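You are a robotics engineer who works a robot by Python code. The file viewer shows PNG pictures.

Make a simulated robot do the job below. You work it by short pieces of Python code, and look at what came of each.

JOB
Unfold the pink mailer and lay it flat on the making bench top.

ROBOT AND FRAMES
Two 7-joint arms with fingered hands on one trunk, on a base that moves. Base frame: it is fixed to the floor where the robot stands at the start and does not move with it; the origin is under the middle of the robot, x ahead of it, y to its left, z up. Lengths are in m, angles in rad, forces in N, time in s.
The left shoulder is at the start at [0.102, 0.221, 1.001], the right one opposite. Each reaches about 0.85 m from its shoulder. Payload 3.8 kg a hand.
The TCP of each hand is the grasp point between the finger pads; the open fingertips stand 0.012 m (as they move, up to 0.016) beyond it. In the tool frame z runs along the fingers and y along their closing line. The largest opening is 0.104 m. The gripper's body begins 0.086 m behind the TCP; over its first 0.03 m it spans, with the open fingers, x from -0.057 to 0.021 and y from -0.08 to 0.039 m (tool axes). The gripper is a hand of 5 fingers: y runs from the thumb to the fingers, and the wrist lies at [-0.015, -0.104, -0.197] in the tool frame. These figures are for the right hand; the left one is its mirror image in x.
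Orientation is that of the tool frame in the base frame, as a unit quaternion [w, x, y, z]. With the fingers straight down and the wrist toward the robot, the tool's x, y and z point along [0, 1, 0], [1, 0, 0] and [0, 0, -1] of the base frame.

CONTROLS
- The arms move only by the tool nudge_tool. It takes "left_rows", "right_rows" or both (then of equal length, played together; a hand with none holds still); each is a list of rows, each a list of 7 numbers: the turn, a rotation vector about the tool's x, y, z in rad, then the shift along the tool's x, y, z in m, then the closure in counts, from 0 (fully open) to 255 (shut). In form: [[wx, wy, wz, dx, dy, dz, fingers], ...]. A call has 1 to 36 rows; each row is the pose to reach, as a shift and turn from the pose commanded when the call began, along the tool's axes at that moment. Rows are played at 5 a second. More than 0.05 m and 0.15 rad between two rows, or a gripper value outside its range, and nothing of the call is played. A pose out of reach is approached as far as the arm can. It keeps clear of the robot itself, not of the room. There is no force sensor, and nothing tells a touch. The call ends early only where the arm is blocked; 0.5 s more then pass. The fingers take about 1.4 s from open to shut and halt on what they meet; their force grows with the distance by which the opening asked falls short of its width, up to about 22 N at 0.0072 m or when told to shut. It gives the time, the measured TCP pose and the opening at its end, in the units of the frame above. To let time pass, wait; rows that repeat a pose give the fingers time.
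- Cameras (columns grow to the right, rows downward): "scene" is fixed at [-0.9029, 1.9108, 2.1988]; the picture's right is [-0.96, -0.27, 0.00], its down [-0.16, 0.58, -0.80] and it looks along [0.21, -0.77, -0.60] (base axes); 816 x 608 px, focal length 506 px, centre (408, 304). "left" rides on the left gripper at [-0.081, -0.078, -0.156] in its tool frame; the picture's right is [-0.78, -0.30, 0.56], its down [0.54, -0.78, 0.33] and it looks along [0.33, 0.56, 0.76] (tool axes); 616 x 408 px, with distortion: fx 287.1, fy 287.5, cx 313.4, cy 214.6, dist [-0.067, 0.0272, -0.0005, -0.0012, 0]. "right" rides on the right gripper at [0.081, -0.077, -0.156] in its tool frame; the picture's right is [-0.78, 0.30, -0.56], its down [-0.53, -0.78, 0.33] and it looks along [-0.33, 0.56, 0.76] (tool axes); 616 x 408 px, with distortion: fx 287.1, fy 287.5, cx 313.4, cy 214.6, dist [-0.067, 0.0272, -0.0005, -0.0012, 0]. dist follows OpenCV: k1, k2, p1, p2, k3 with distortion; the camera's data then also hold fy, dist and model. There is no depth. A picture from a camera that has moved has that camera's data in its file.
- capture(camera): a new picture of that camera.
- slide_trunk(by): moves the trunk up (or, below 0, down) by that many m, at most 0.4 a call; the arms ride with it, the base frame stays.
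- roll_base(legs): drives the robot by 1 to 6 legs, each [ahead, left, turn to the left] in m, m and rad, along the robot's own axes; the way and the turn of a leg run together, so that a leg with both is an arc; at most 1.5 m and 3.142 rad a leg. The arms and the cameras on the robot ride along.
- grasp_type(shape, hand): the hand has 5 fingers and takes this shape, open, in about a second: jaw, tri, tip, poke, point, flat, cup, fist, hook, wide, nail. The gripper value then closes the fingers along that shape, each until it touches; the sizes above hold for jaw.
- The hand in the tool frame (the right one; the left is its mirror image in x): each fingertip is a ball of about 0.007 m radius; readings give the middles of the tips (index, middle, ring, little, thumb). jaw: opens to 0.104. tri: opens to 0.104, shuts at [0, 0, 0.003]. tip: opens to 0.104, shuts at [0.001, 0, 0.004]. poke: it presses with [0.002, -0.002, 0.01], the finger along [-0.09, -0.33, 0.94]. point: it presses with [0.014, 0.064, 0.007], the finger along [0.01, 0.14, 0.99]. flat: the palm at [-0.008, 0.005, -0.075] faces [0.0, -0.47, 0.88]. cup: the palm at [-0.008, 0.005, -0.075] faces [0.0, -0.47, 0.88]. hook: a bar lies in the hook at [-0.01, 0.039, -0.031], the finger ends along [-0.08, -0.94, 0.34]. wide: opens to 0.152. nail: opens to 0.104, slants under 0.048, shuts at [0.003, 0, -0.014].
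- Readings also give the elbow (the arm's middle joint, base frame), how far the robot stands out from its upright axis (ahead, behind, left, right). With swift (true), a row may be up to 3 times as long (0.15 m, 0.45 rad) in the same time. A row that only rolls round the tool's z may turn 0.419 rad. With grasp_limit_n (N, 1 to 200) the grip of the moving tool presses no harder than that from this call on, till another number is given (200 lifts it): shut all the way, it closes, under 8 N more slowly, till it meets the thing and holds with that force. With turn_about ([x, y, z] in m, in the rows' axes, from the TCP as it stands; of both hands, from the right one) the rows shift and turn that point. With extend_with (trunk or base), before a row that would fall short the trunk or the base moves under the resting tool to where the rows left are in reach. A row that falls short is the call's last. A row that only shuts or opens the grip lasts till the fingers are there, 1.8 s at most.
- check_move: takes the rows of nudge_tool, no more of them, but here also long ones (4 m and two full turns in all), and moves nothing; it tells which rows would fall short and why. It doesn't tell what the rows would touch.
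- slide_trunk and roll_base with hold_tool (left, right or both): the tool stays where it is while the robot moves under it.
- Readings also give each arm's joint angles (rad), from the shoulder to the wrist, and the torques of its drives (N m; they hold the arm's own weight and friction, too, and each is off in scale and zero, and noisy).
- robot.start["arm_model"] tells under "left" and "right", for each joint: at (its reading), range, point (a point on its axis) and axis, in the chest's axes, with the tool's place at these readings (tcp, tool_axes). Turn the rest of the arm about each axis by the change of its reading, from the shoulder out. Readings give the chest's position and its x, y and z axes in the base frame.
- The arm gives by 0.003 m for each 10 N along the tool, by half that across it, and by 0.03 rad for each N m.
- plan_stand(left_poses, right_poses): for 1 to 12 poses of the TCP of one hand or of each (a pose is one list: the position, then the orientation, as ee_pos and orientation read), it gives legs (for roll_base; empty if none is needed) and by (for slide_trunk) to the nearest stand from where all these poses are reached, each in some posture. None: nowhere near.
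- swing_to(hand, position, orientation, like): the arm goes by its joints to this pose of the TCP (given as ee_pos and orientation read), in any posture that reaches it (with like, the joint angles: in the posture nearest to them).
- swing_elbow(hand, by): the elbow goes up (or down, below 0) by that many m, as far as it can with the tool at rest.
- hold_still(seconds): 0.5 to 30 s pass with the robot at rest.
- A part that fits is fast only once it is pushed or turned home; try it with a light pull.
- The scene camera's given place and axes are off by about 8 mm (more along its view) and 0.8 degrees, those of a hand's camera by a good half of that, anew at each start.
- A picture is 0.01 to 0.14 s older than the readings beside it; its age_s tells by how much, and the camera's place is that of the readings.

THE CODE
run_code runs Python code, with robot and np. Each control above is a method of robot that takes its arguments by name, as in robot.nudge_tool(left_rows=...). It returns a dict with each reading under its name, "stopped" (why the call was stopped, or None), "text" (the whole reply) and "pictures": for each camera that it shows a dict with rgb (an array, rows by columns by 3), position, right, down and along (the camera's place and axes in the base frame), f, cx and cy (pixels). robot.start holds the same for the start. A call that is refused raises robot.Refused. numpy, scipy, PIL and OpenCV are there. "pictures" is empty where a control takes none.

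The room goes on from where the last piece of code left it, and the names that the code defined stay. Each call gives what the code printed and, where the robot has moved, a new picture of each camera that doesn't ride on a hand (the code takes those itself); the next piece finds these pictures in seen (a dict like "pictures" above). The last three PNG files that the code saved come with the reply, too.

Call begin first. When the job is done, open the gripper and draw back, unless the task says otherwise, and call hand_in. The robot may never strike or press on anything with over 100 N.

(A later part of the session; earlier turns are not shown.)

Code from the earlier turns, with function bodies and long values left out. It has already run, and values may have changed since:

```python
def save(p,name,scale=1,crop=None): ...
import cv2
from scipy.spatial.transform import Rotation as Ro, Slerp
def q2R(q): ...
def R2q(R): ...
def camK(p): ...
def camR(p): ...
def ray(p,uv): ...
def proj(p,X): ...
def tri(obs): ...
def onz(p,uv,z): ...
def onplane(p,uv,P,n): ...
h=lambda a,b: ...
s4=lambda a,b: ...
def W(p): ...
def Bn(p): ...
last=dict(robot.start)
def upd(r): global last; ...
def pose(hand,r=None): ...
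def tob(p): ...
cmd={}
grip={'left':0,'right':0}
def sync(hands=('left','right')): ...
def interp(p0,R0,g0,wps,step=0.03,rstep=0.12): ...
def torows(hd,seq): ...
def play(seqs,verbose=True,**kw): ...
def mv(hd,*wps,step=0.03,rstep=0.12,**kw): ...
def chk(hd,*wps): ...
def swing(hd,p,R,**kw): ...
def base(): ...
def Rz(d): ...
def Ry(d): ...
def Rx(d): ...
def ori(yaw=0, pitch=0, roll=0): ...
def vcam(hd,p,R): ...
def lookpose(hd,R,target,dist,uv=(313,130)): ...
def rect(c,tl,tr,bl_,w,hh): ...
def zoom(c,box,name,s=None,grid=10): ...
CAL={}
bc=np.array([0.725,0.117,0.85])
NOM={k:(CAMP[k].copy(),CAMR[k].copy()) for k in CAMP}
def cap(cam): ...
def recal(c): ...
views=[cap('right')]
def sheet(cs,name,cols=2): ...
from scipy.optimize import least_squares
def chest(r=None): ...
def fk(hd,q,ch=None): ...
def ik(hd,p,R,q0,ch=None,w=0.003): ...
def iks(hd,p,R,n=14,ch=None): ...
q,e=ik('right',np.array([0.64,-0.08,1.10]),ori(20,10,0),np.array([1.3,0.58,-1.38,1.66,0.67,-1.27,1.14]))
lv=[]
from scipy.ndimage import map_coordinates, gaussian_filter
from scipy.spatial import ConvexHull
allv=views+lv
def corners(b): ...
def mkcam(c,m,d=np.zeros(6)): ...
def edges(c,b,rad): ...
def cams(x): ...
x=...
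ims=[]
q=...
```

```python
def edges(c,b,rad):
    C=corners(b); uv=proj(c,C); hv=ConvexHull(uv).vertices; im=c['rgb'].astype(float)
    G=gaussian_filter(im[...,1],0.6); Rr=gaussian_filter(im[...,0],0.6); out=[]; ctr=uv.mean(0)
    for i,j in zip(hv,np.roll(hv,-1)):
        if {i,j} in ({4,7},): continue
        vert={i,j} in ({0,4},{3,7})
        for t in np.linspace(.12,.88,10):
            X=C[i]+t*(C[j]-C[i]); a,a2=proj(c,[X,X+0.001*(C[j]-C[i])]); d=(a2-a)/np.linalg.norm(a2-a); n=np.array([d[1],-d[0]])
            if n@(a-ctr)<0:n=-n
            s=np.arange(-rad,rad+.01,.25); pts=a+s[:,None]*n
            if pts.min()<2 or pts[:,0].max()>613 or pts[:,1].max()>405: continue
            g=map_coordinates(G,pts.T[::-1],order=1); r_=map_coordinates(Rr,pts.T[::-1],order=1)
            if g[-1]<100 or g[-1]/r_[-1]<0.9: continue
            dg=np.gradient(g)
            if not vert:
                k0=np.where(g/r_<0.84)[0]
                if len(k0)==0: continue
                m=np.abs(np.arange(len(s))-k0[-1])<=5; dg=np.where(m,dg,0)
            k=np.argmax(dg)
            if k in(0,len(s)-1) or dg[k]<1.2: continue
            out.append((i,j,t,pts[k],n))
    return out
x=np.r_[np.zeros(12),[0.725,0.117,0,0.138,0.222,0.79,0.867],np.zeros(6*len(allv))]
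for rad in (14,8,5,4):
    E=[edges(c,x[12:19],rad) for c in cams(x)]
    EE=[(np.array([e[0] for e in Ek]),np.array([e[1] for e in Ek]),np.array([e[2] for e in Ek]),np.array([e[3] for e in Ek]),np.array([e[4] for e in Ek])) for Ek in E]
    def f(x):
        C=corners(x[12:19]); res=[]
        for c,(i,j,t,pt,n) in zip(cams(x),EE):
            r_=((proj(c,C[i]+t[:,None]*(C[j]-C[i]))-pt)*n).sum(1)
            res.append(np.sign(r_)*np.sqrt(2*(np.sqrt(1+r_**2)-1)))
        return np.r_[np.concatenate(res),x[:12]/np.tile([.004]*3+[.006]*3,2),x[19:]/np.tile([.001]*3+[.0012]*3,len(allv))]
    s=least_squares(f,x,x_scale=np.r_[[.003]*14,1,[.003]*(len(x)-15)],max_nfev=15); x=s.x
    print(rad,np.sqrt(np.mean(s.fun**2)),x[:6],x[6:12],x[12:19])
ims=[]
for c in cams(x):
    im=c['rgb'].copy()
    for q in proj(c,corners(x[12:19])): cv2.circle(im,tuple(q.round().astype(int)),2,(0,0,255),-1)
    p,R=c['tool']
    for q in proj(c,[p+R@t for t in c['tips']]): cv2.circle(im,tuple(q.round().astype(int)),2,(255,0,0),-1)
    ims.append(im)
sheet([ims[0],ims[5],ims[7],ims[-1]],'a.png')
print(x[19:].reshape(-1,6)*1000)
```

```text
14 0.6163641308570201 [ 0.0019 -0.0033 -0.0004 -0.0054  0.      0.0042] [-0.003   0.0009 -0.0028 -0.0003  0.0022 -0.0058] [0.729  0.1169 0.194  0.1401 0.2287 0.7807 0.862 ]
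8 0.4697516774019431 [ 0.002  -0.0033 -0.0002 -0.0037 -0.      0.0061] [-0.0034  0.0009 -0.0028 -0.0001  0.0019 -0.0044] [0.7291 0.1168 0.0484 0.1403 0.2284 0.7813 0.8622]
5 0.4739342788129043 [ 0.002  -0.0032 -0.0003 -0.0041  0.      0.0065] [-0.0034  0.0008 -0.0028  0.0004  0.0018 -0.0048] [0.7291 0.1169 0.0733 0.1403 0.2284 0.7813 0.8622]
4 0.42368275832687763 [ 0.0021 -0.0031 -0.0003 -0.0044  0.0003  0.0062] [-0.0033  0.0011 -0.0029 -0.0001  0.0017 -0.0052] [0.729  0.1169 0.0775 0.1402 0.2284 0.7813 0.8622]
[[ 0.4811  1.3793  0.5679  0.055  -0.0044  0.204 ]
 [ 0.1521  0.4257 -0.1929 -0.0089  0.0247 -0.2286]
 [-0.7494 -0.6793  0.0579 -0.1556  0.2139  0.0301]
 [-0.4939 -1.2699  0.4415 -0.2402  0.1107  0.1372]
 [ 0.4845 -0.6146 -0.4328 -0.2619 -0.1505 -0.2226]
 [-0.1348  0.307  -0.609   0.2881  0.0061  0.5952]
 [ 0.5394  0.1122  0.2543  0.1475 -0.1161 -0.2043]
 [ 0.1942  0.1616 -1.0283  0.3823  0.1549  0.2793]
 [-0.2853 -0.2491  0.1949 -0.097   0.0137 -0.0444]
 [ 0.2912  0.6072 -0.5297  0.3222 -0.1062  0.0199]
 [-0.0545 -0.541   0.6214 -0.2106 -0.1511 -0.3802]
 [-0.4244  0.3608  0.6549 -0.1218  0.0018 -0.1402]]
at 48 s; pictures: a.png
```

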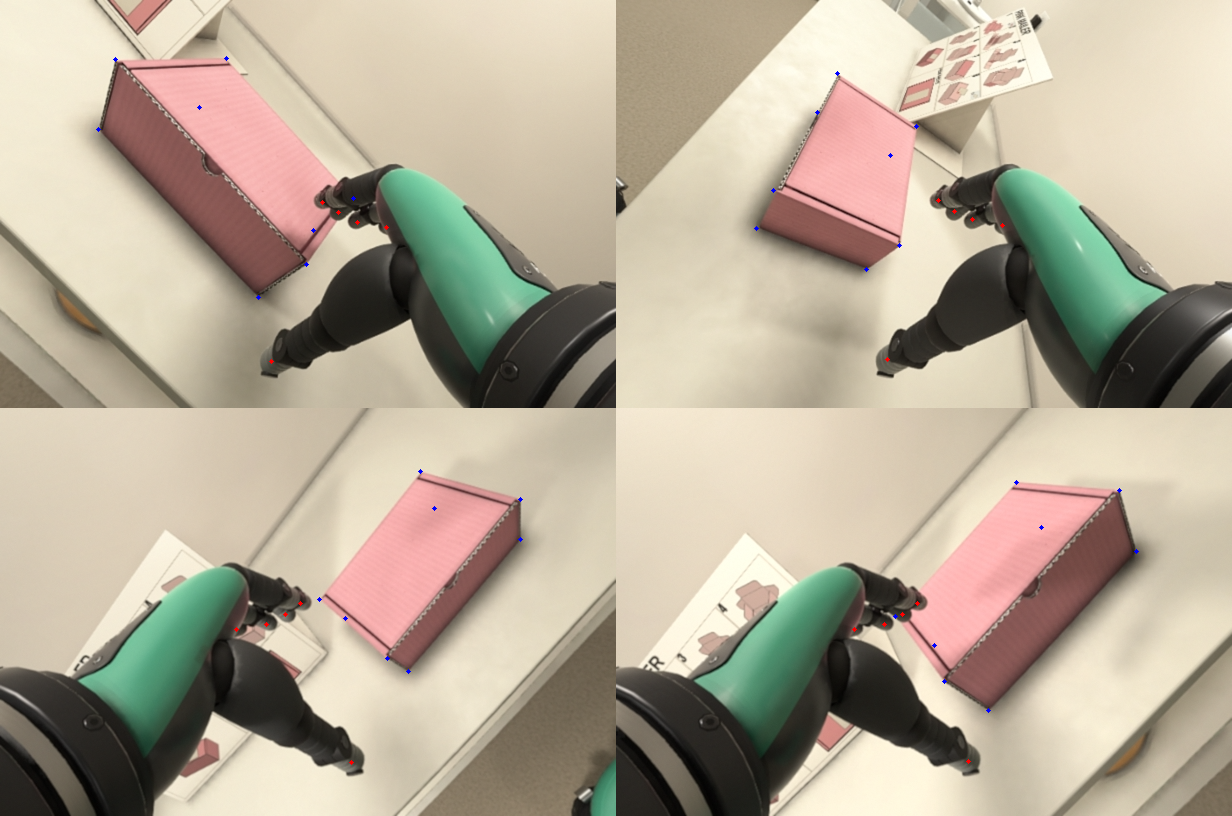

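```python
for cam,m in (('left',x[:6]),('right',x[6:12])):
    CAL[cam]=(NOM[cam][0]+m[:3],NOM[cam][1]@Ro.from_rotvec(m[3:]).as_matrix())
CAMP={k:v[0] for k,v in CAL.items()}; CAMR={k:v[1] for k,v in CAL.items()}
cv_=cams(x); box=x[12:19].copy(); ZB=0.782; ZT=0.862
def ortho(c,O,ex,ey,w,hh,res=0.0002,tick=0.01):
    # picture of plane: origin O at top-left, ex to the right, ey down
    a,b=np.meshgrid(np.arange(0,w,res),np.arange(0,hh,res)); O=np.array(O,float);ex=np.array(ex,float);ey=np.array(ey,float)
    X=O+a[...,None]*ex+b[...,None]*ey
    Xc=(X.reshape(-1,3)-c['position'])@camR(c); xn=Xc[:,0]/Xc[:,2]; yn=Xc[:,1]/Xc[:,2]; r2=xn**2+yn**2
    k1,k2,p1,p2,_=c.get('dist',np.zeros(5)); g=1+k1*r2+k2*r2**2
    U=(xn*g+2*p1*xn*yn+p2*(r2+2*xn**2))*c['f']+c['cx']; V=(yn*g+p1*(r2+2*yn**2)+2*p2*xn*yn)*c.get('fy',c['f'])+c['cy']
    U[Xc[:,2]<0.01]=-100
    im=cv2.remap(c['rgb'],U.reshape(a.shape).astype(np.float32),V.reshape(a.shape).astype(np.float32),cv2.INTER_CUBIC).copy()
    for ax,e,n in((0,ex,w),(1,ey,hh)):
        o=O@e; sg=np.sign(e[np.argmax(np.abs(e))])
        for k in range(int(np.ceil(o/tick)),int((o+n)/tick)+1):
            P=int((k*tick-o)/res); lab='%d'%round(sg*k*tick*1000)
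            if ax==0:
                cv2.line(im,(P,0),(P,8),(0,0,255),1)
                if tick/res>45 or k%2==0: cv2.putText(im,lab,(P-14,22),0,0.42,(0,0,255),1)
            else:
                cv2.line(im,(0,P),(8,P),(0,0,255),1)
                if tick/res>25 or k%2==0: cv2.putText(im,lab,(10,P+4),0,0.42,(0,0,255),1)
    return im
def top(c,z,u0,u1,v0,v1,res=0.0005,tick=0.01): return ortho(c,[u1,v1,z],[0,-1,0],[-1,0,0],v1-v0,u1-u0,res,tick)
def front(c,u,v0,v1,z0,z1,res=0.0002,tick=0.01): return ortho(c,[u,v1,z1],[0,-1,0],[0,0,-1],v1-v0,z1-z0,res,tick)
sheet([front(c,0.66,0.087,0.147,0.835,0.875,0.0001,0.005) for c in (cv_[0],cv_[6],cv_[-1],cv_[-2])],'a.png')
save(top(cv_[9],ZT,0.64,0.82,-0.02,0.25,0.00025),'b.png')
for n,c,uv in [('edge',cv_[3],(73,20)),('edge',cv_[3],(61,390)),('wall',cv_[3],(352,35)),('wall',cv_[3],(393,158)),('card',cv_[4],(179,103)),('foot',cv_[4],(290,87)),('corner',cv_[2],(507,215))]: print(n,onz(c,uv,ZB))
```

```text
edge [0.552 0.315 0.782]
edge [ 0.5539 -0.0994  0.782 ]
wall [1.117  0.5658 0.782 ]
wall [1.1238 0.1958 0.782 ]
card [0.7837 0.3093 0.782 ]
foot [0.9699 0.2797 0.782 ]
corner [ 1.0999 -0.6091  0.782 ]
at 48 s; pictures: a.png, b.png
```

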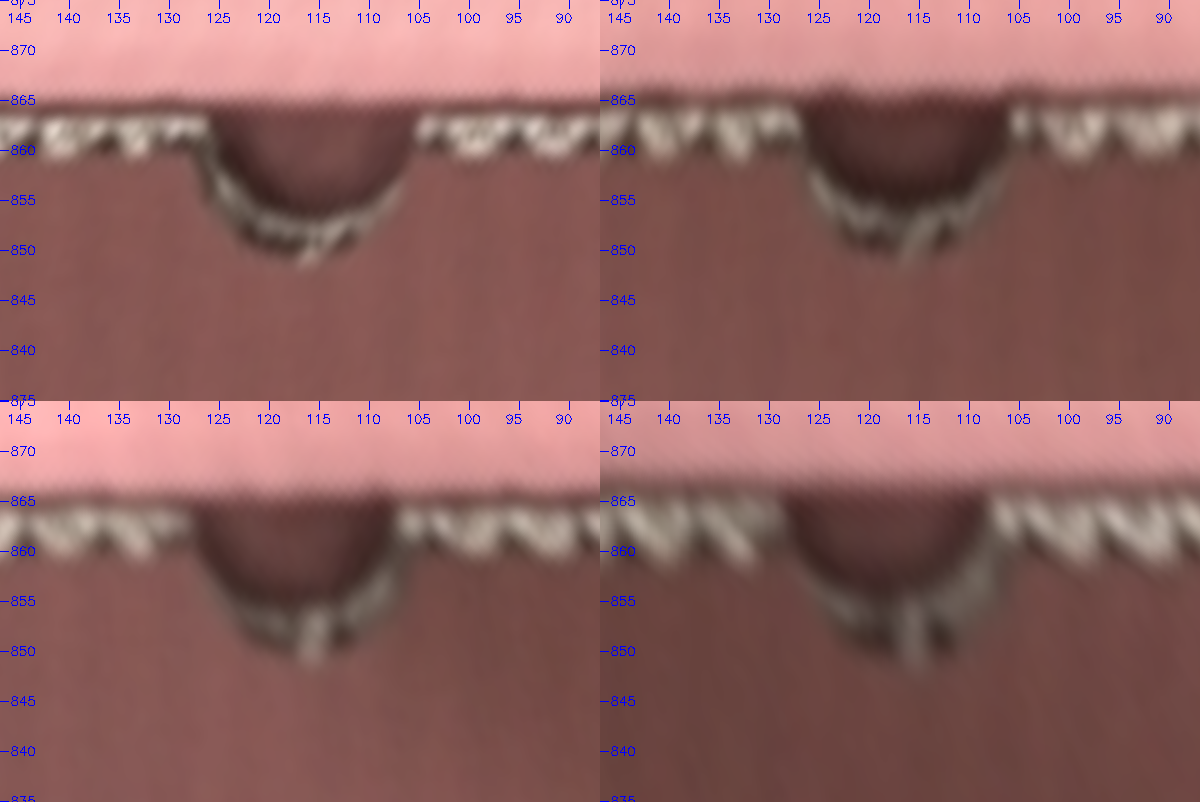

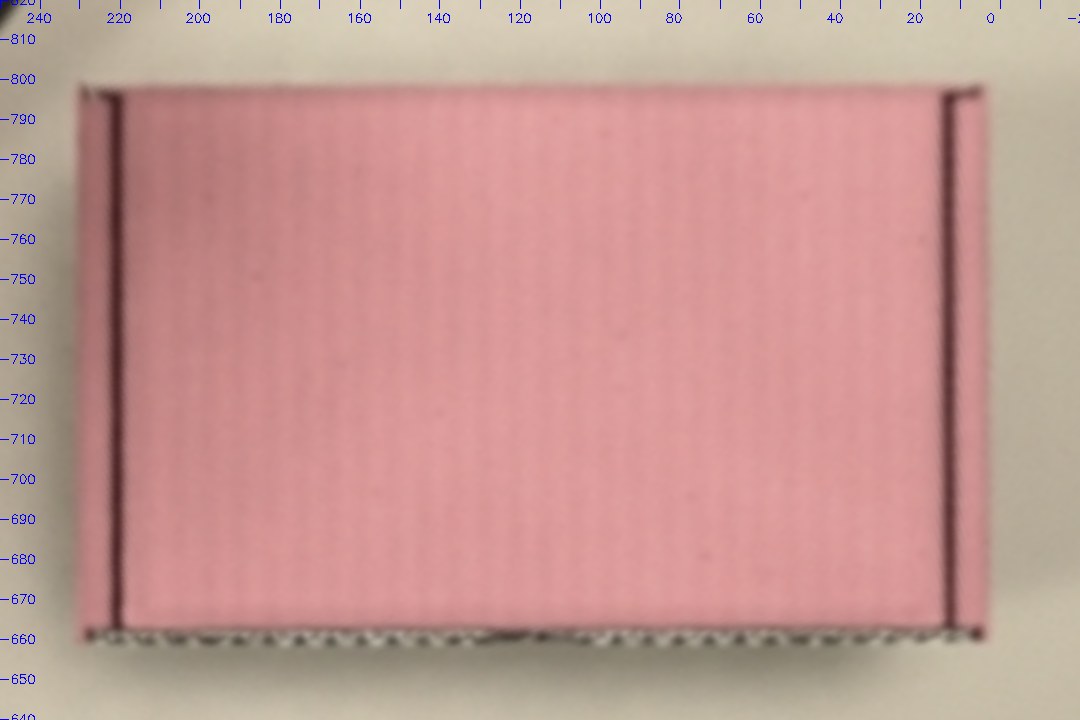

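```python
mv('left',([0.62,0.25,1.08],ori(-20,10,0),0))
q,e=ik('left',np.array([0.64,0.25,1.08]),ori(-30,10,0),np.array([1.3,0.8,-1.3,1.9,0.9,-1.2,1.0])); print(q,e,fk('left',q)[2][3])
r=swing('left',[0.64,0.25,1.08],ori(-30,10,0),like=[float(x) for x in q])
mv('left',([0.64,0.20,0.97],ori(-55,25,0),0))
mv('right',([0.72,-0.10,0.95],ori(0,0,0),0))
def shape(hd,s):
    r=upd(robot.grasp_type(shape=s,hand=hd)); grip[hd]=0; return r
def setg(hd,g,**kw):
    return mv(hd,(None,None,g,2),verbose=False,**kw)
SH={}; ims=[]
for s in ('wide','point','poke','nail','hook','flat'):
    shape('right',s)
    for g in (0,128,255):
        if g: setg('right',g)
        SH[s,g]=np.array(last['right_fingertips']); print(s,g,last['right_width'],last['right_fingertips'])
        if g in(0,255):
            c=cap('left'); u,v=proj(c,cmd['right'][0]+[0,0,0.05])[0].astype(int)
            ims.append(cv2.resize(cv2.getRectSubPix(c['rgb'],(200,200),(int(u),int(v))),None,fx=2,fy=2,interpolation=cv2.INTER_CUBIC))
shape('right','wide')
sheet(ims,'a.png',4)
```

```text
left at [0.6188 0.2486 1.0798] err [-0.0012 -0.0014 -0.0002] 0.003 w 0.1037
[ 1.3954  1.3032 -0.9879  2.085   1.4507 -1.0735  0.2665] 1.119337551192602e-05 [0.2835 0.5277 1.1571]
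left [0.6393 0.2513 1.0799] [1.363, 1.297, -0.934, 2.089, 1.447, -1.1, 0.271] elbow [0.2875 0.5296 1.1506]
left at [0.6401 0.1995 0.9718] err [ 0.0001 -0.0005  0.0018] 0.003 w 0.1037
right at [ 0.7227 -0.1002  0.9502] err [ 0.0027 -0.0002  0.0002] 0.006 w 0.1038
wide 0 0.1489 [[0.0066, 0.0821, -0.0141], [-0.0114, 0.082, -0.0123], [-0.0282, 0.0823, -0.0149], [-0.0454, 0.0744, -0.0341], [0.0004, -0.0835, -0.0137]]
wide 128 0.0755 [[0.0063, 0.0449, 0.0044], [-0.0102, 0.0449, 0.0035], [-0.0274, 0.0454, -0.0007], [-0.0416, 0.0459, -0.0138], [-0.0005, -0.0462, 0.0021]]
wide 255 0.0 [[0.0061, 0.0026, 0.0044], [-0.0104, 0.0007, 0.0027], [-0.0265, 0.0037, 0.0002], [-0.0435, 0.0061, -0.012], [-0.0002, -0.004, 0.0023]]
point 0 0.0 [[0.0143, 0.064, -0.001], [-0.0088, -0.0069, -0.0552], [-0.0256, -0.0105, -0.0566], [-0.0371, -0.0113, -0.0611], [0.0179, 0.0341, -0.0278]]
point 128 0.0959 [[0.0138, 0.0622, -0.0001], [-0.0086, -0.0067, -0.0571], [-0.0249, -0.0098, -0.0624], [-0.0367, -0.0107, -0.067], [0.0179, 0.0308, -0.0281]]
point 255 0.0959 [[0.0138, 0.0622, -0.0001], [-0.0086, -0.0067, -0.0571], [-0.0249, -0.0098, -0.0624], [-0.0367, -0.0107, -0.067], [0.0179, 0.0308, -0.0281]]
poke 0 0.0 [[0.003, 0.0042, 0.004], [-0.0091, -0.0044, -0.0454], [-0.0257, -0.0071, -0.05], [-0.0385, -0.0089, -0.0546], [0.0103, 0.0009, -0.0394]]
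poke 128 0.0 [[0.0026, 0.0013, 0.003], [-0.0089, -0.0037, -0.0475], [-0.0246, -0.0074, -0.0551], [-0.0374, -0.0073, -0.0619], [0.0069, -0.003, -0.0415]]
poke 255 0.0 [[0.0026, 0.0013, 0.003], [-0.0089, -0.0037, -0.0475], [-0.0246, -0.0074, -0.0551], [-0.0374, -0.0073, -0.0619], [0.0069, -0.003, -0.0415]]
nail 0 0.0941 [[0.0001, 0.0553, 0.0037], [-0.0089, -0.0037, -0.0475], [-0.0245, -0.007, -0.0552], [-0.0374, -0.0073, -0.0619], [0.0012, -0.0555, 0.0026]]
nail 128 0.0537 [[0.0005, 0.0277, -0.0097], [-0.0096, -0.0024, -0.0503], [-0.0248, -0.0066, -0.0575], [-0.0362, -0.0077, -0.0645], [-0.0007, -0.0294, -0.0118]]
nail 255 0.0 [[0.0035, 0.003, -0.014], [-0.0091, -0.0042, -0.0483], [-0.0248, -0.0066, -0.0575], [-0.0358, -0.0076, -0.0632], [0.002, -0.0074, -0.0153]]
hook 0 0.04 [[0.0083, 0.0357, -0.015], [-0.0112, 0.0406, -0.0082], [-0.0287, 0.0318, -0.0154], [-0.0479, 0.0251, -0.0291], [0.0496, 0.0481, -0.0409]]
hook 128 0.02 [[0.0077, 0.0112, -0.0333], [-0.0101, 0.0119, -0.0292], [-0.0269, 0.0095, -0.034], [-0.0442, 0.0035, -0.046], [0.0477, 0.049, -0.0418]]
hook 255 0.0023 [[0.0069, 0.0034, -0.0518], [-0.0096, 0.0021, -0.0507], [-0.0277, -0.0008, -0.0545], [-0.044, -0.0014, -0.0611], [0.0412, 0.0518, -0.043]]
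flat 0 0.096 [[0.0115, 0.0918, -0.02], [-0.0111, 0.1031, -0.0174], [-0.0322, 0.0924, -0.0202], [-0.0525, 0.0683, -0.0306], [0.0392, 0.0557, -0.046]]
flat 128 0.096 [[0.0107, 0.0962, -0.0243], [-0.011, 0.1058, -0.0198], [-0.0323, 0.0966, -0.0241], [-0.0557, 0.0758, -0.0367], [0.0414, 0.0562, -0.0469]]
flat 255 0.096 [[0.0107, 0.0962, -0.0243], [-0.011, 0.1058, -0.0198], [-0.0323, 0.0966, -0.0241], [-0.0557, 0.0758, -0.0367], [0.0414, 0.0562, -0.0469]]
at 106 s; pictures: scene, a.png
```

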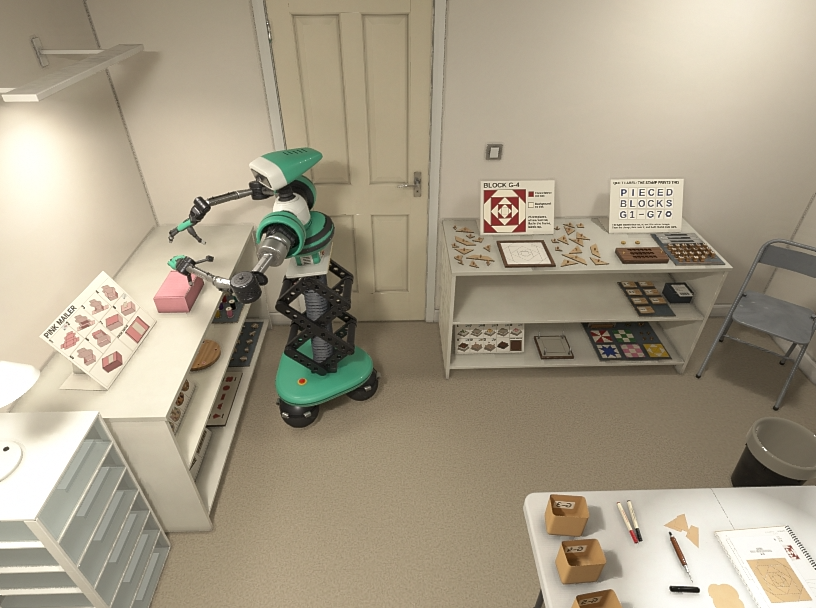

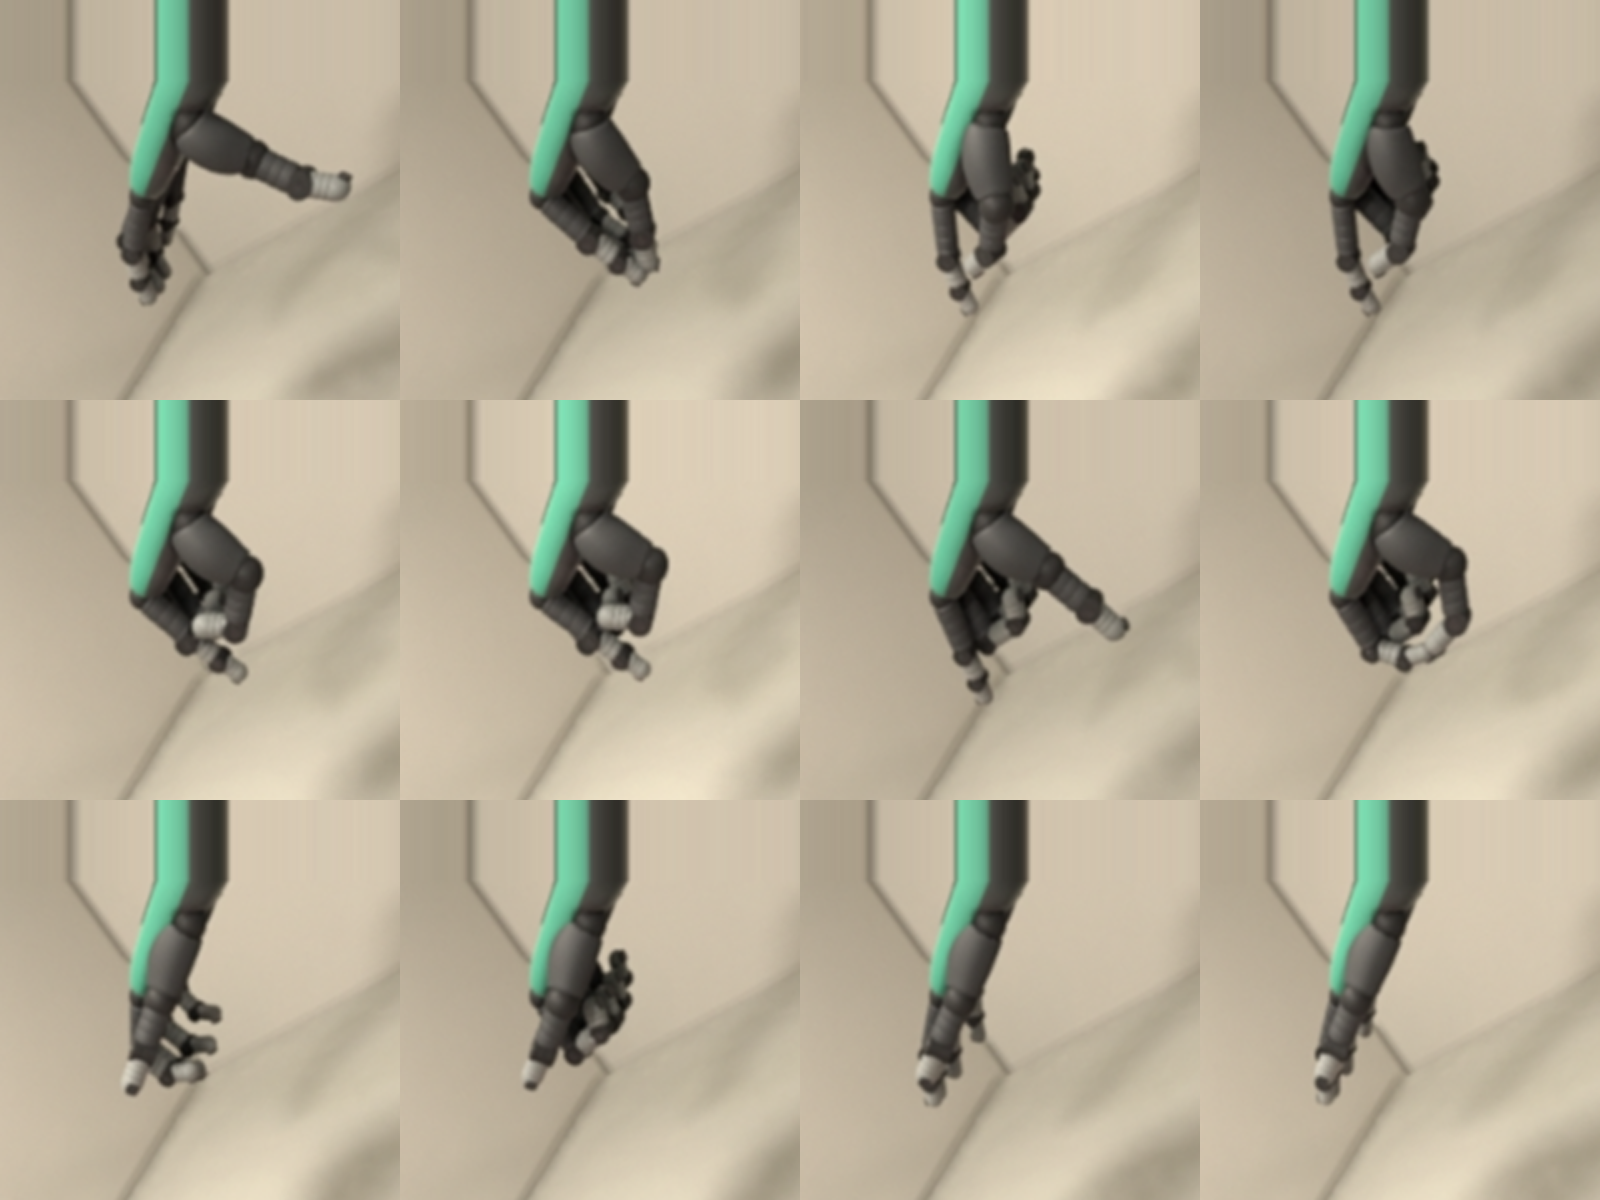

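```python
shape('right','point')
mv('right',([0.60,-0.22,1.0],ori(25,15,0),0))
shape('left','tip'); print(last['left_fingertips'])
def tips(hd):
    p,R=pose(hd); return np.array([p+R@np.array(t) for t in last[hd+'_fingertips']])
RL=ori(0,0,-25)
chk('left',([0.69,0.255,0.95],RL),([0.72,0.255,0.90],RL),([0.725,0.25,0.83],RL),([0.725,0.07,0.83],RL))
mv('left',([0.69,0.255,0.95],RL,0),([0.72,0.255,0.90],RL,0))
print(tips('left'))
save(cap('right'),'a.png',2); save(cap('left'),'b.png',2)
```

```text
right at [ 0.6025 -0.2198  0.9975] err [ 0.0025  0.0002 -0.0025] 0.005 w 0.0
[[-0.0002, 0.0576, 0.0031], [0.0087, -0.0045, -0.0432], [0.0253, -0.0073, -0.0521], [0.036, -0.0098, -0.0554], [-0.0006, -0.0591, 0.0024]]
every row is in reach
left fingertips at the last pose, as now bent (base frame): [[0.727, 0.301, 0.828], [0.659, 0.308, 0.866], [0.651, 0.325, 0.868], [0.646, 0.336, 0.866], [0.615, 0.266, 0.828]]
left at [0.7214 0.2533 0.9027] err [ 0.0014 -0.0017  0.0027] 0.004 w 0.0987
[[0.7805 0.2524 0.9013]
 [0.7184 0.2815 0.9413]
 [0.714  0.2993 0.9418]
 [0.7136 0.3113 0.9429]
 [0.6611 0.2529 0.9009]]
at 113 s; pictures: scene, a.png, b.png
```

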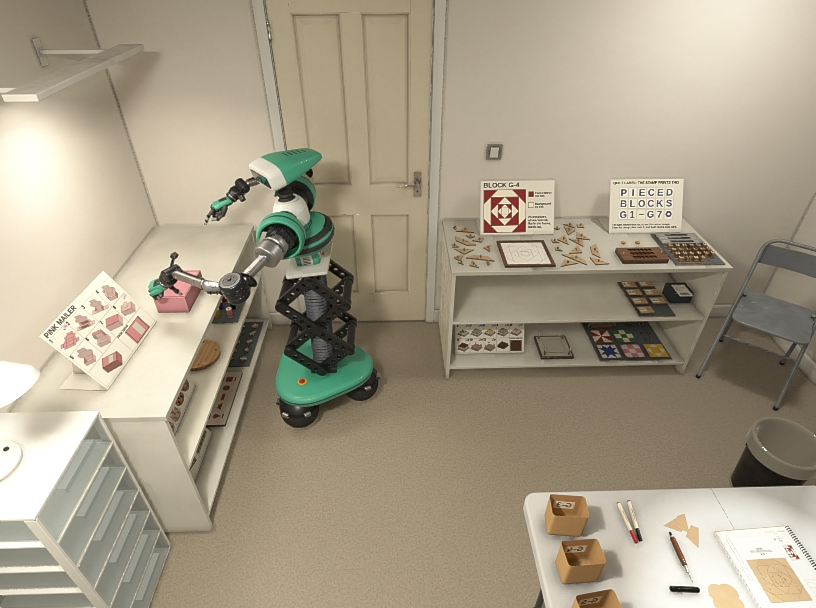

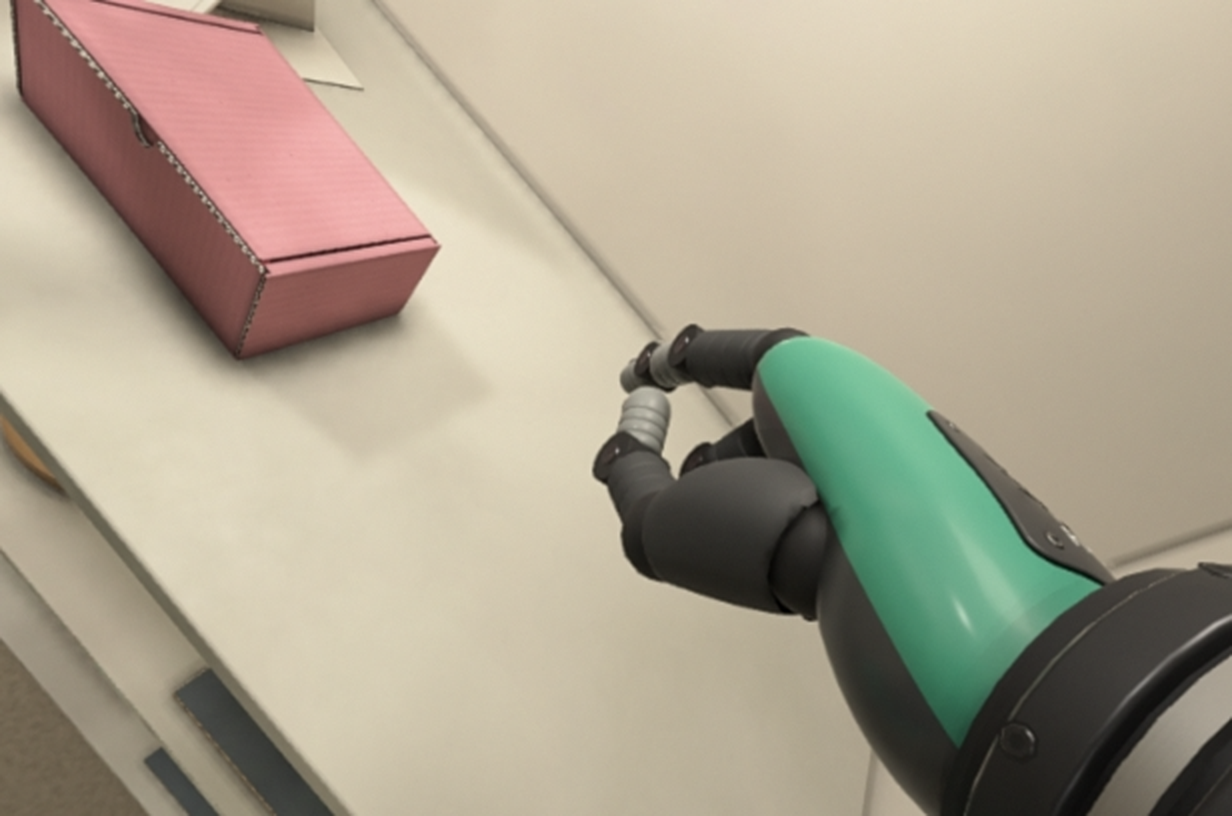

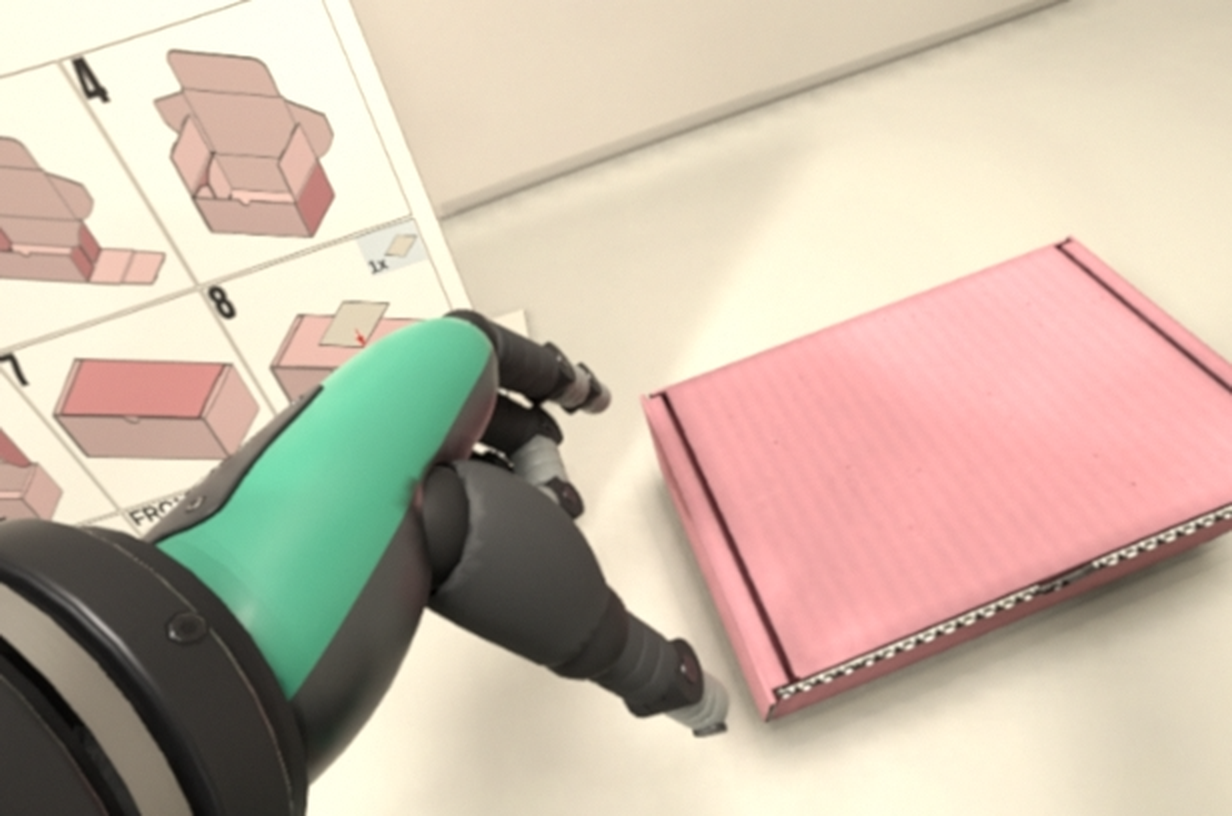

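```python
mv('left',([0.728,0.248,0.88],RL,40),([0.728,0.246,0.832],RL,40),step=0.015)
print(tips('left'))
mv('left',([0.728,0.073,0.832],RL,40),step=0.008)
mv('left',([0.728,0.09,0.835],RL,40),([0.728,0.09,0.90],RL,20),step=0.015)
mv('right',([0.60,-0.17,0.97],ori(25,15,0),0))
a=cap('right');b=cap('left');save(a,'a.png',2); save(b,'b.png',2)
def fitbox(cs,b0,free=(0,1,2)):
    b=np.array(b0,float)
    for rad in (14,7,4):
        E=[edges(c,b,rad) for c in cs]
        EE=[(np.array([e[0] for e in Ek]),np.array([e[1] for e in Ek]),np.array([e[2] for e in Ek]),np.array([e[3] for e in Ek]),np.array([e[4] for e in Ek])) for Ek in E]
        def f(y):
            bb=b.copy(); bb[list(free)]=y; C=corners(bb)
            return np.concatenate([((proj(c,C[i]+t[:,None]*(C[j]-C[i]))-pt)*n).sum(1) for c,(i,j,t,pt,n) in zip(cs,EE)])
        s=least_squares(f,b[list(free)],loss='soft_l1',x_scale=[1 if k==2 else .003 for k in free]); b[list(free)]=s.x
    print(b,np.median(np.abs(s.fun)),len(s.fun)); return b
b0=box.copy(); b0[1]=-0.05
b1=fitbox([a],b0); b2=fitbox([b],b0); box=fitbox([a,b],b0)
```

```text
left at [0.7295 0.2434 0.8318] err [ 0.0015 -0.0026 -0.0002] 0.006 w 0.0858
[[0.7803 0.2424 0.8276]
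 [0.7265 0.2716 0.8704]
 [0.7222 0.2894 0.8708]
 [0.7218 0.3033 0.8714]
 [0.6771 0.2421 0.8288]]
left at [0.7293 0.0701 0.8322] err [ 0.0013 -0.0029  0.0002] 0.003 w 0.0858
left at [0.727  0.0878 0.903 ] err [-0.001  -0.0022  0.003 ] 0.003 w 0.0944
right at [ 0.5995 -0.1694  0.9686] err [-0.0005  0.0006 -0.0014] 0.005 w 0.0
[ 0.7314 -0.0528  0.6216  0.1402  0.2284  0.7813  0.8622] 0.24758673118998298 36
[ 0.73   -0.0555  0.0463  0.1402  0.2284  0.7813  0.8622] 0.21456991237090173 40
[ 0.7299 -0.055  -0.0262  0.1402  0.2284  0.7813  0.8622] 0.5999227240801732 77
at 122 s; pictures: scene, a.png, b.png
```

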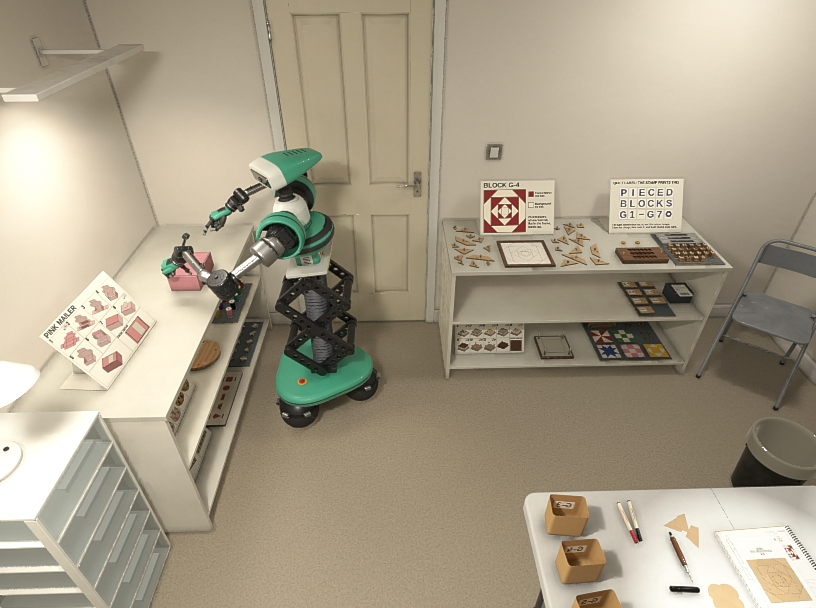

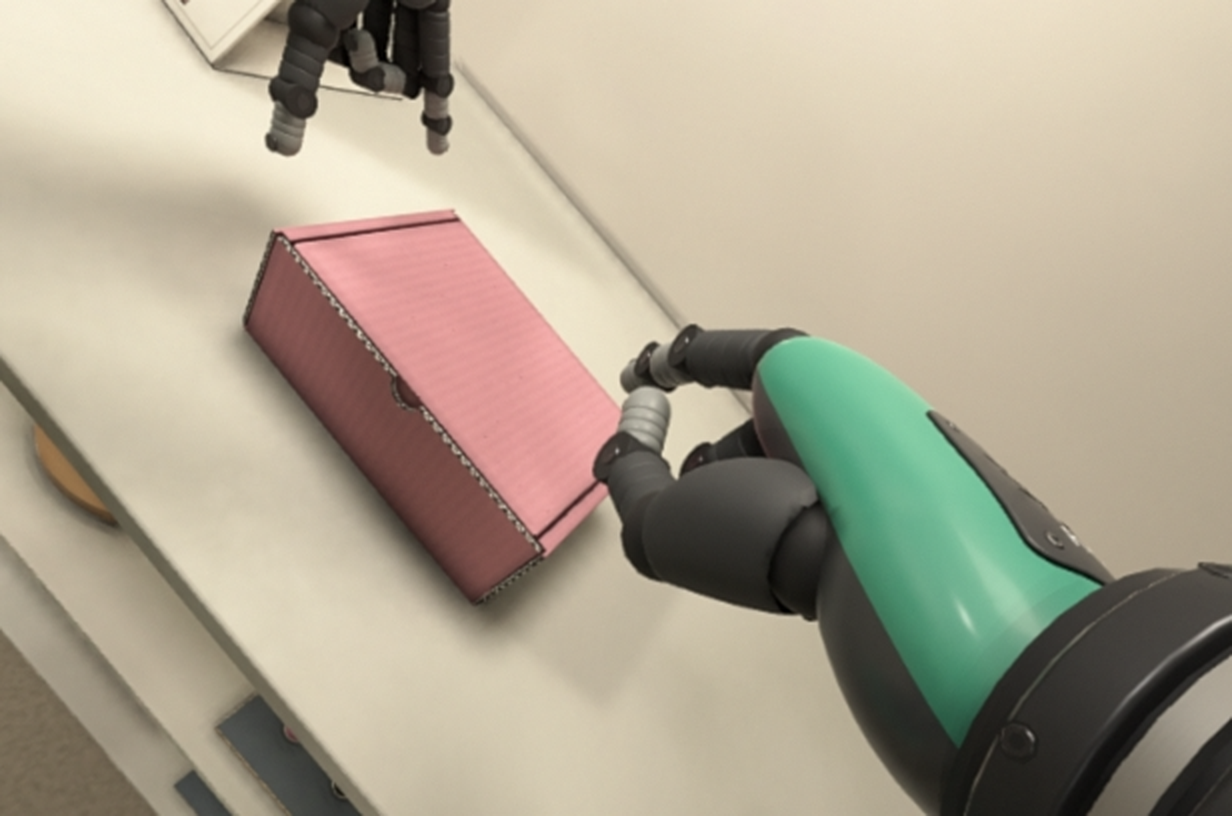

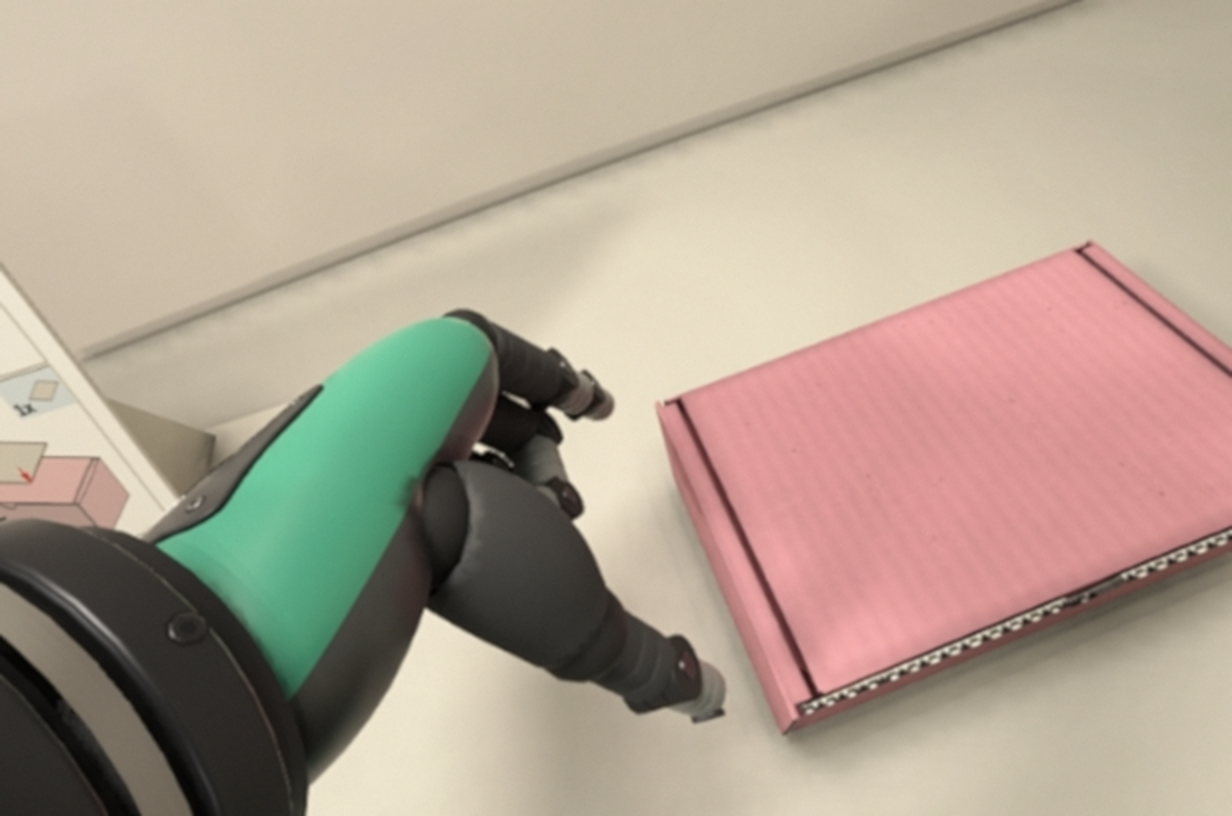

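```python
def resync(hd,k=0.6):
    p,R=cmd[hd]; pm,Rm=pose(hd)
    cmd[hd]=(p+k*(pm-p),R@Ro.from_rotvec(k*Ro.from_matrix(R.T@Rm).as_rotvec()).as_matrix())
resync('left',0.9)
mv('left',([0.729,0.0585,0.885],RL,20),step=0.015); resync('left',0.4); print(tips('left')[[0,4]])
t0=np.array(last['left_joint torques'])
for z in (0.874,0.871,0.868):
    mv('left',([0.729,0.0585,z],RL,20),step=0.005); print(tips('left')[[0,4]],last['left_fingertips'][0],last['left_fingertips'][4],np.array(last['left_joint torques'])-t0)
TIPR=np.array([0.014,0.063,-0.0005])
def tipp(p,R,t=TIPR): return np.array(p)-R@t
RR=ori(10,45,0)
resync('right',0.5)
chk('right',(tipp([0.62,-0.07,0.90],RR),RR),(tipp([0.645,-0.055,0.856],RR),RR))
a=cap('right');b=cap('left');save(a,'a.png',2); save(b,'b.png',2)
```

```text
left at [0.7299 0.0589 0.883 ] err [ 0.0009  0.0004 -0.002 ] 0.004 w 0.0944
[[0.7856 0.0582 0.8795]
 [0.6739 0.0575 0.8805]]
left at [0.7304 0.0568 0.8734] err [ 0.0014 -0.0017 -0.0006] 0.004 w 0.0944
[[0.7861 0.056  0.87  ]
 [0.6744 0.0556 0.8708]] [0.0009, 0.0557, 0.0034] [-0.0002, -0.056, 0.0029] [ 0.07  0.17 -0.02  0.1   0.17 -0.18 -0.09]
left at [0.7313 0.0575 0.8738] err [ 0.0023 -0.001   0.0028] 0.004 w 0.0945
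[[0.787  0.0567 0.8703]
 [0.6749 0.0558 0.8714]] [0.0009, 0.0557, 0.0034] [-0.0007, -0.0564, 0.003] [-1.93  0.1  -2.34 -0.84  0.36 -0.71 -0.25]
left at [0.7317 0.0578 0.8734] err [ 0.0027 -0.0007  0.0054] 0.007 w 0.0916
[[0.7874 0.0568 0.8699]
 [0.6748 0.0567 0.8723]] [0.0009, 0.0557, 0.0034] [-0.0008, -0.0569, 0.0017] [-4.98  0.53 -4.51 -1.15  0.24 -1.16 -0.27]
every row is in reach
right fingertips at the last pose, as now bent (base frame): [[0.632, 0.143, 0.856], [0.564, 0.08, 0.846], [0.566, 0.064, 0.847], [0.568, 0.052, 0.851], [0.593, 0.127, 0.852]]
at 125 s; pictures: scene, a.png, b.png
```

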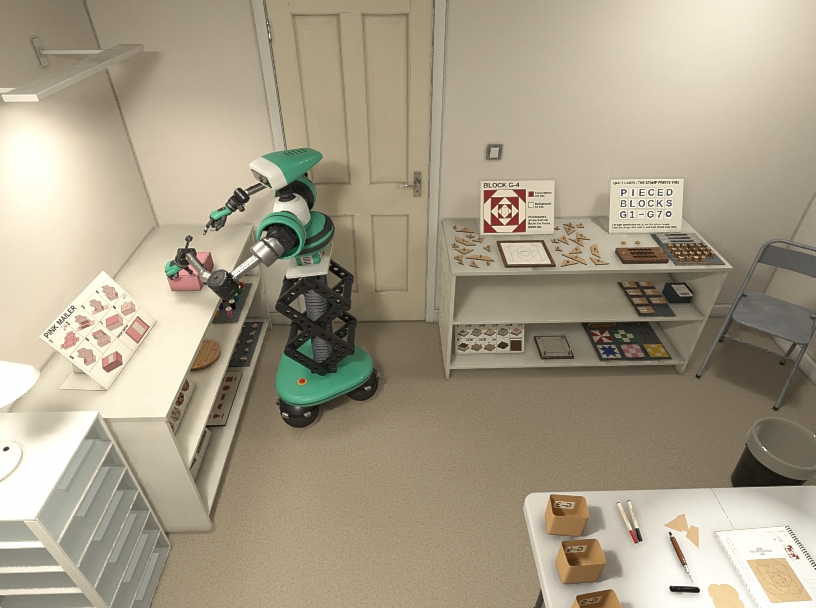

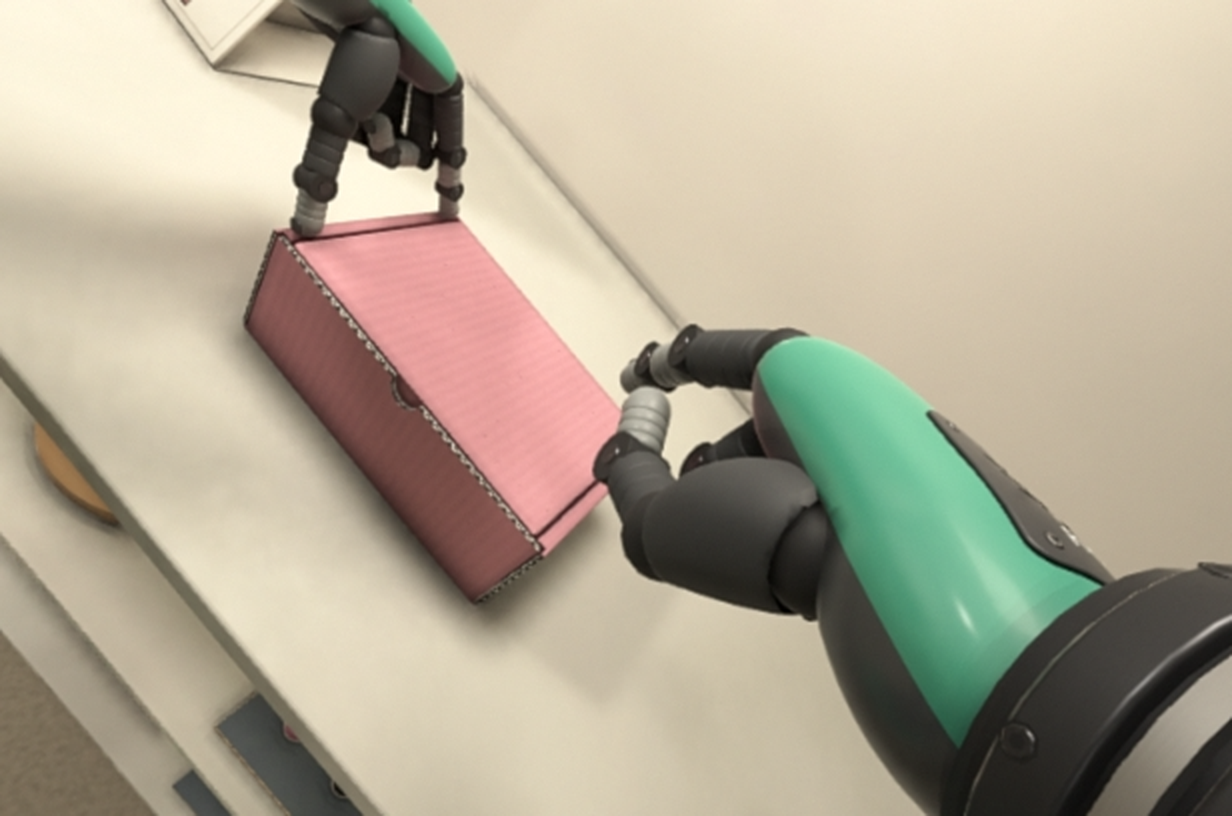

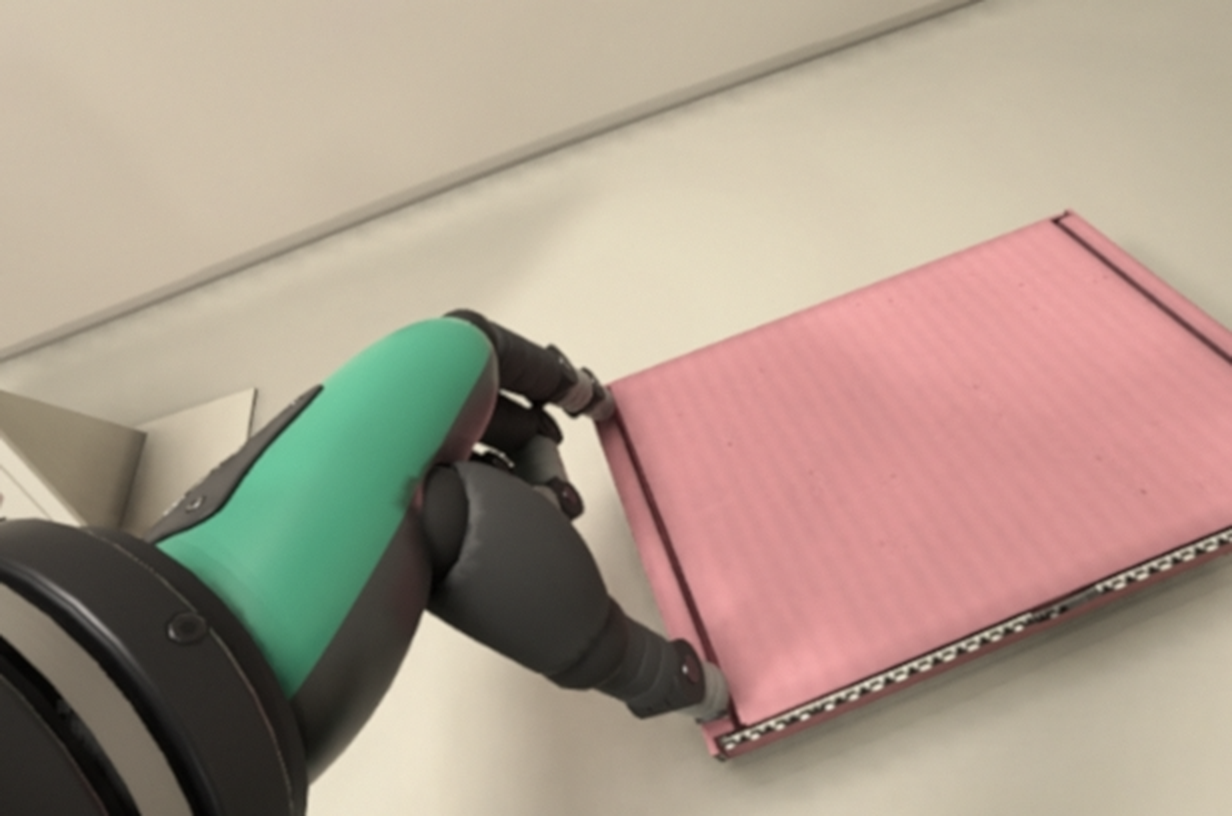

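```python
def force(hd,tq0):
    q=np.array(last[hd+'_joint angles']); p,R,_=fk(hd,q); J=np.zeros((3,7))
    for i in range(7):
        d=q.copy(); d[i]+=1e-4; J[:,i]=(fk(hd,d)[0]-p)/1e-4
    return np.linalg.lstsq(J.T,-(np.array(last[hd+'_joint torques'])-tq0),rcond=None)[0].round(1)
print('force on left hand',force('left',t0))
mv('right',(tipp([0.62,-0.07,0.90],RR),RR,0),(tipp([0.640,-0.055,0.856],RR),RR,0)); resync('right')
mv('right',(tipp([0.645,-0.055,0.856],RR),RR,0)); resync('right',0.4)
print(tips('right')[0],last['right_fingertips'][0],last['right_joint angles'],Bn(last['right_elbow']))
a=cap('right');b=cap('left');save(a,'a.png',2); zoom(b,(300,230,616,408),'b.png',4); zoom(a,(270,140,370,230),'c.png',10)
```

```text
force on left hand [1.7 0.2 8.5]
right at [ 0.6    -0.0753  0.8119] err [0.0011 0.0012 0.0008] 0.007 w 0.0
right at [ 0.605  -0.0776  0.8099] err [ 0.0011 -0.0011 -0.0012] 0.009 w 0.0
[ 0.6464 -0.0562  0.8547] [0.0139, 0.0631, -0.0002] [0.681, 0.955, -1.501, 2.08, -0.927, -1.084, 1.874] [ 0.2905 -0.4122  1.0057]
b.png origin (300, 230) scale 4
c.png origin (270, 140) scale 10
at 129 s; pictures: scene, a.png, b.png, c.png
```

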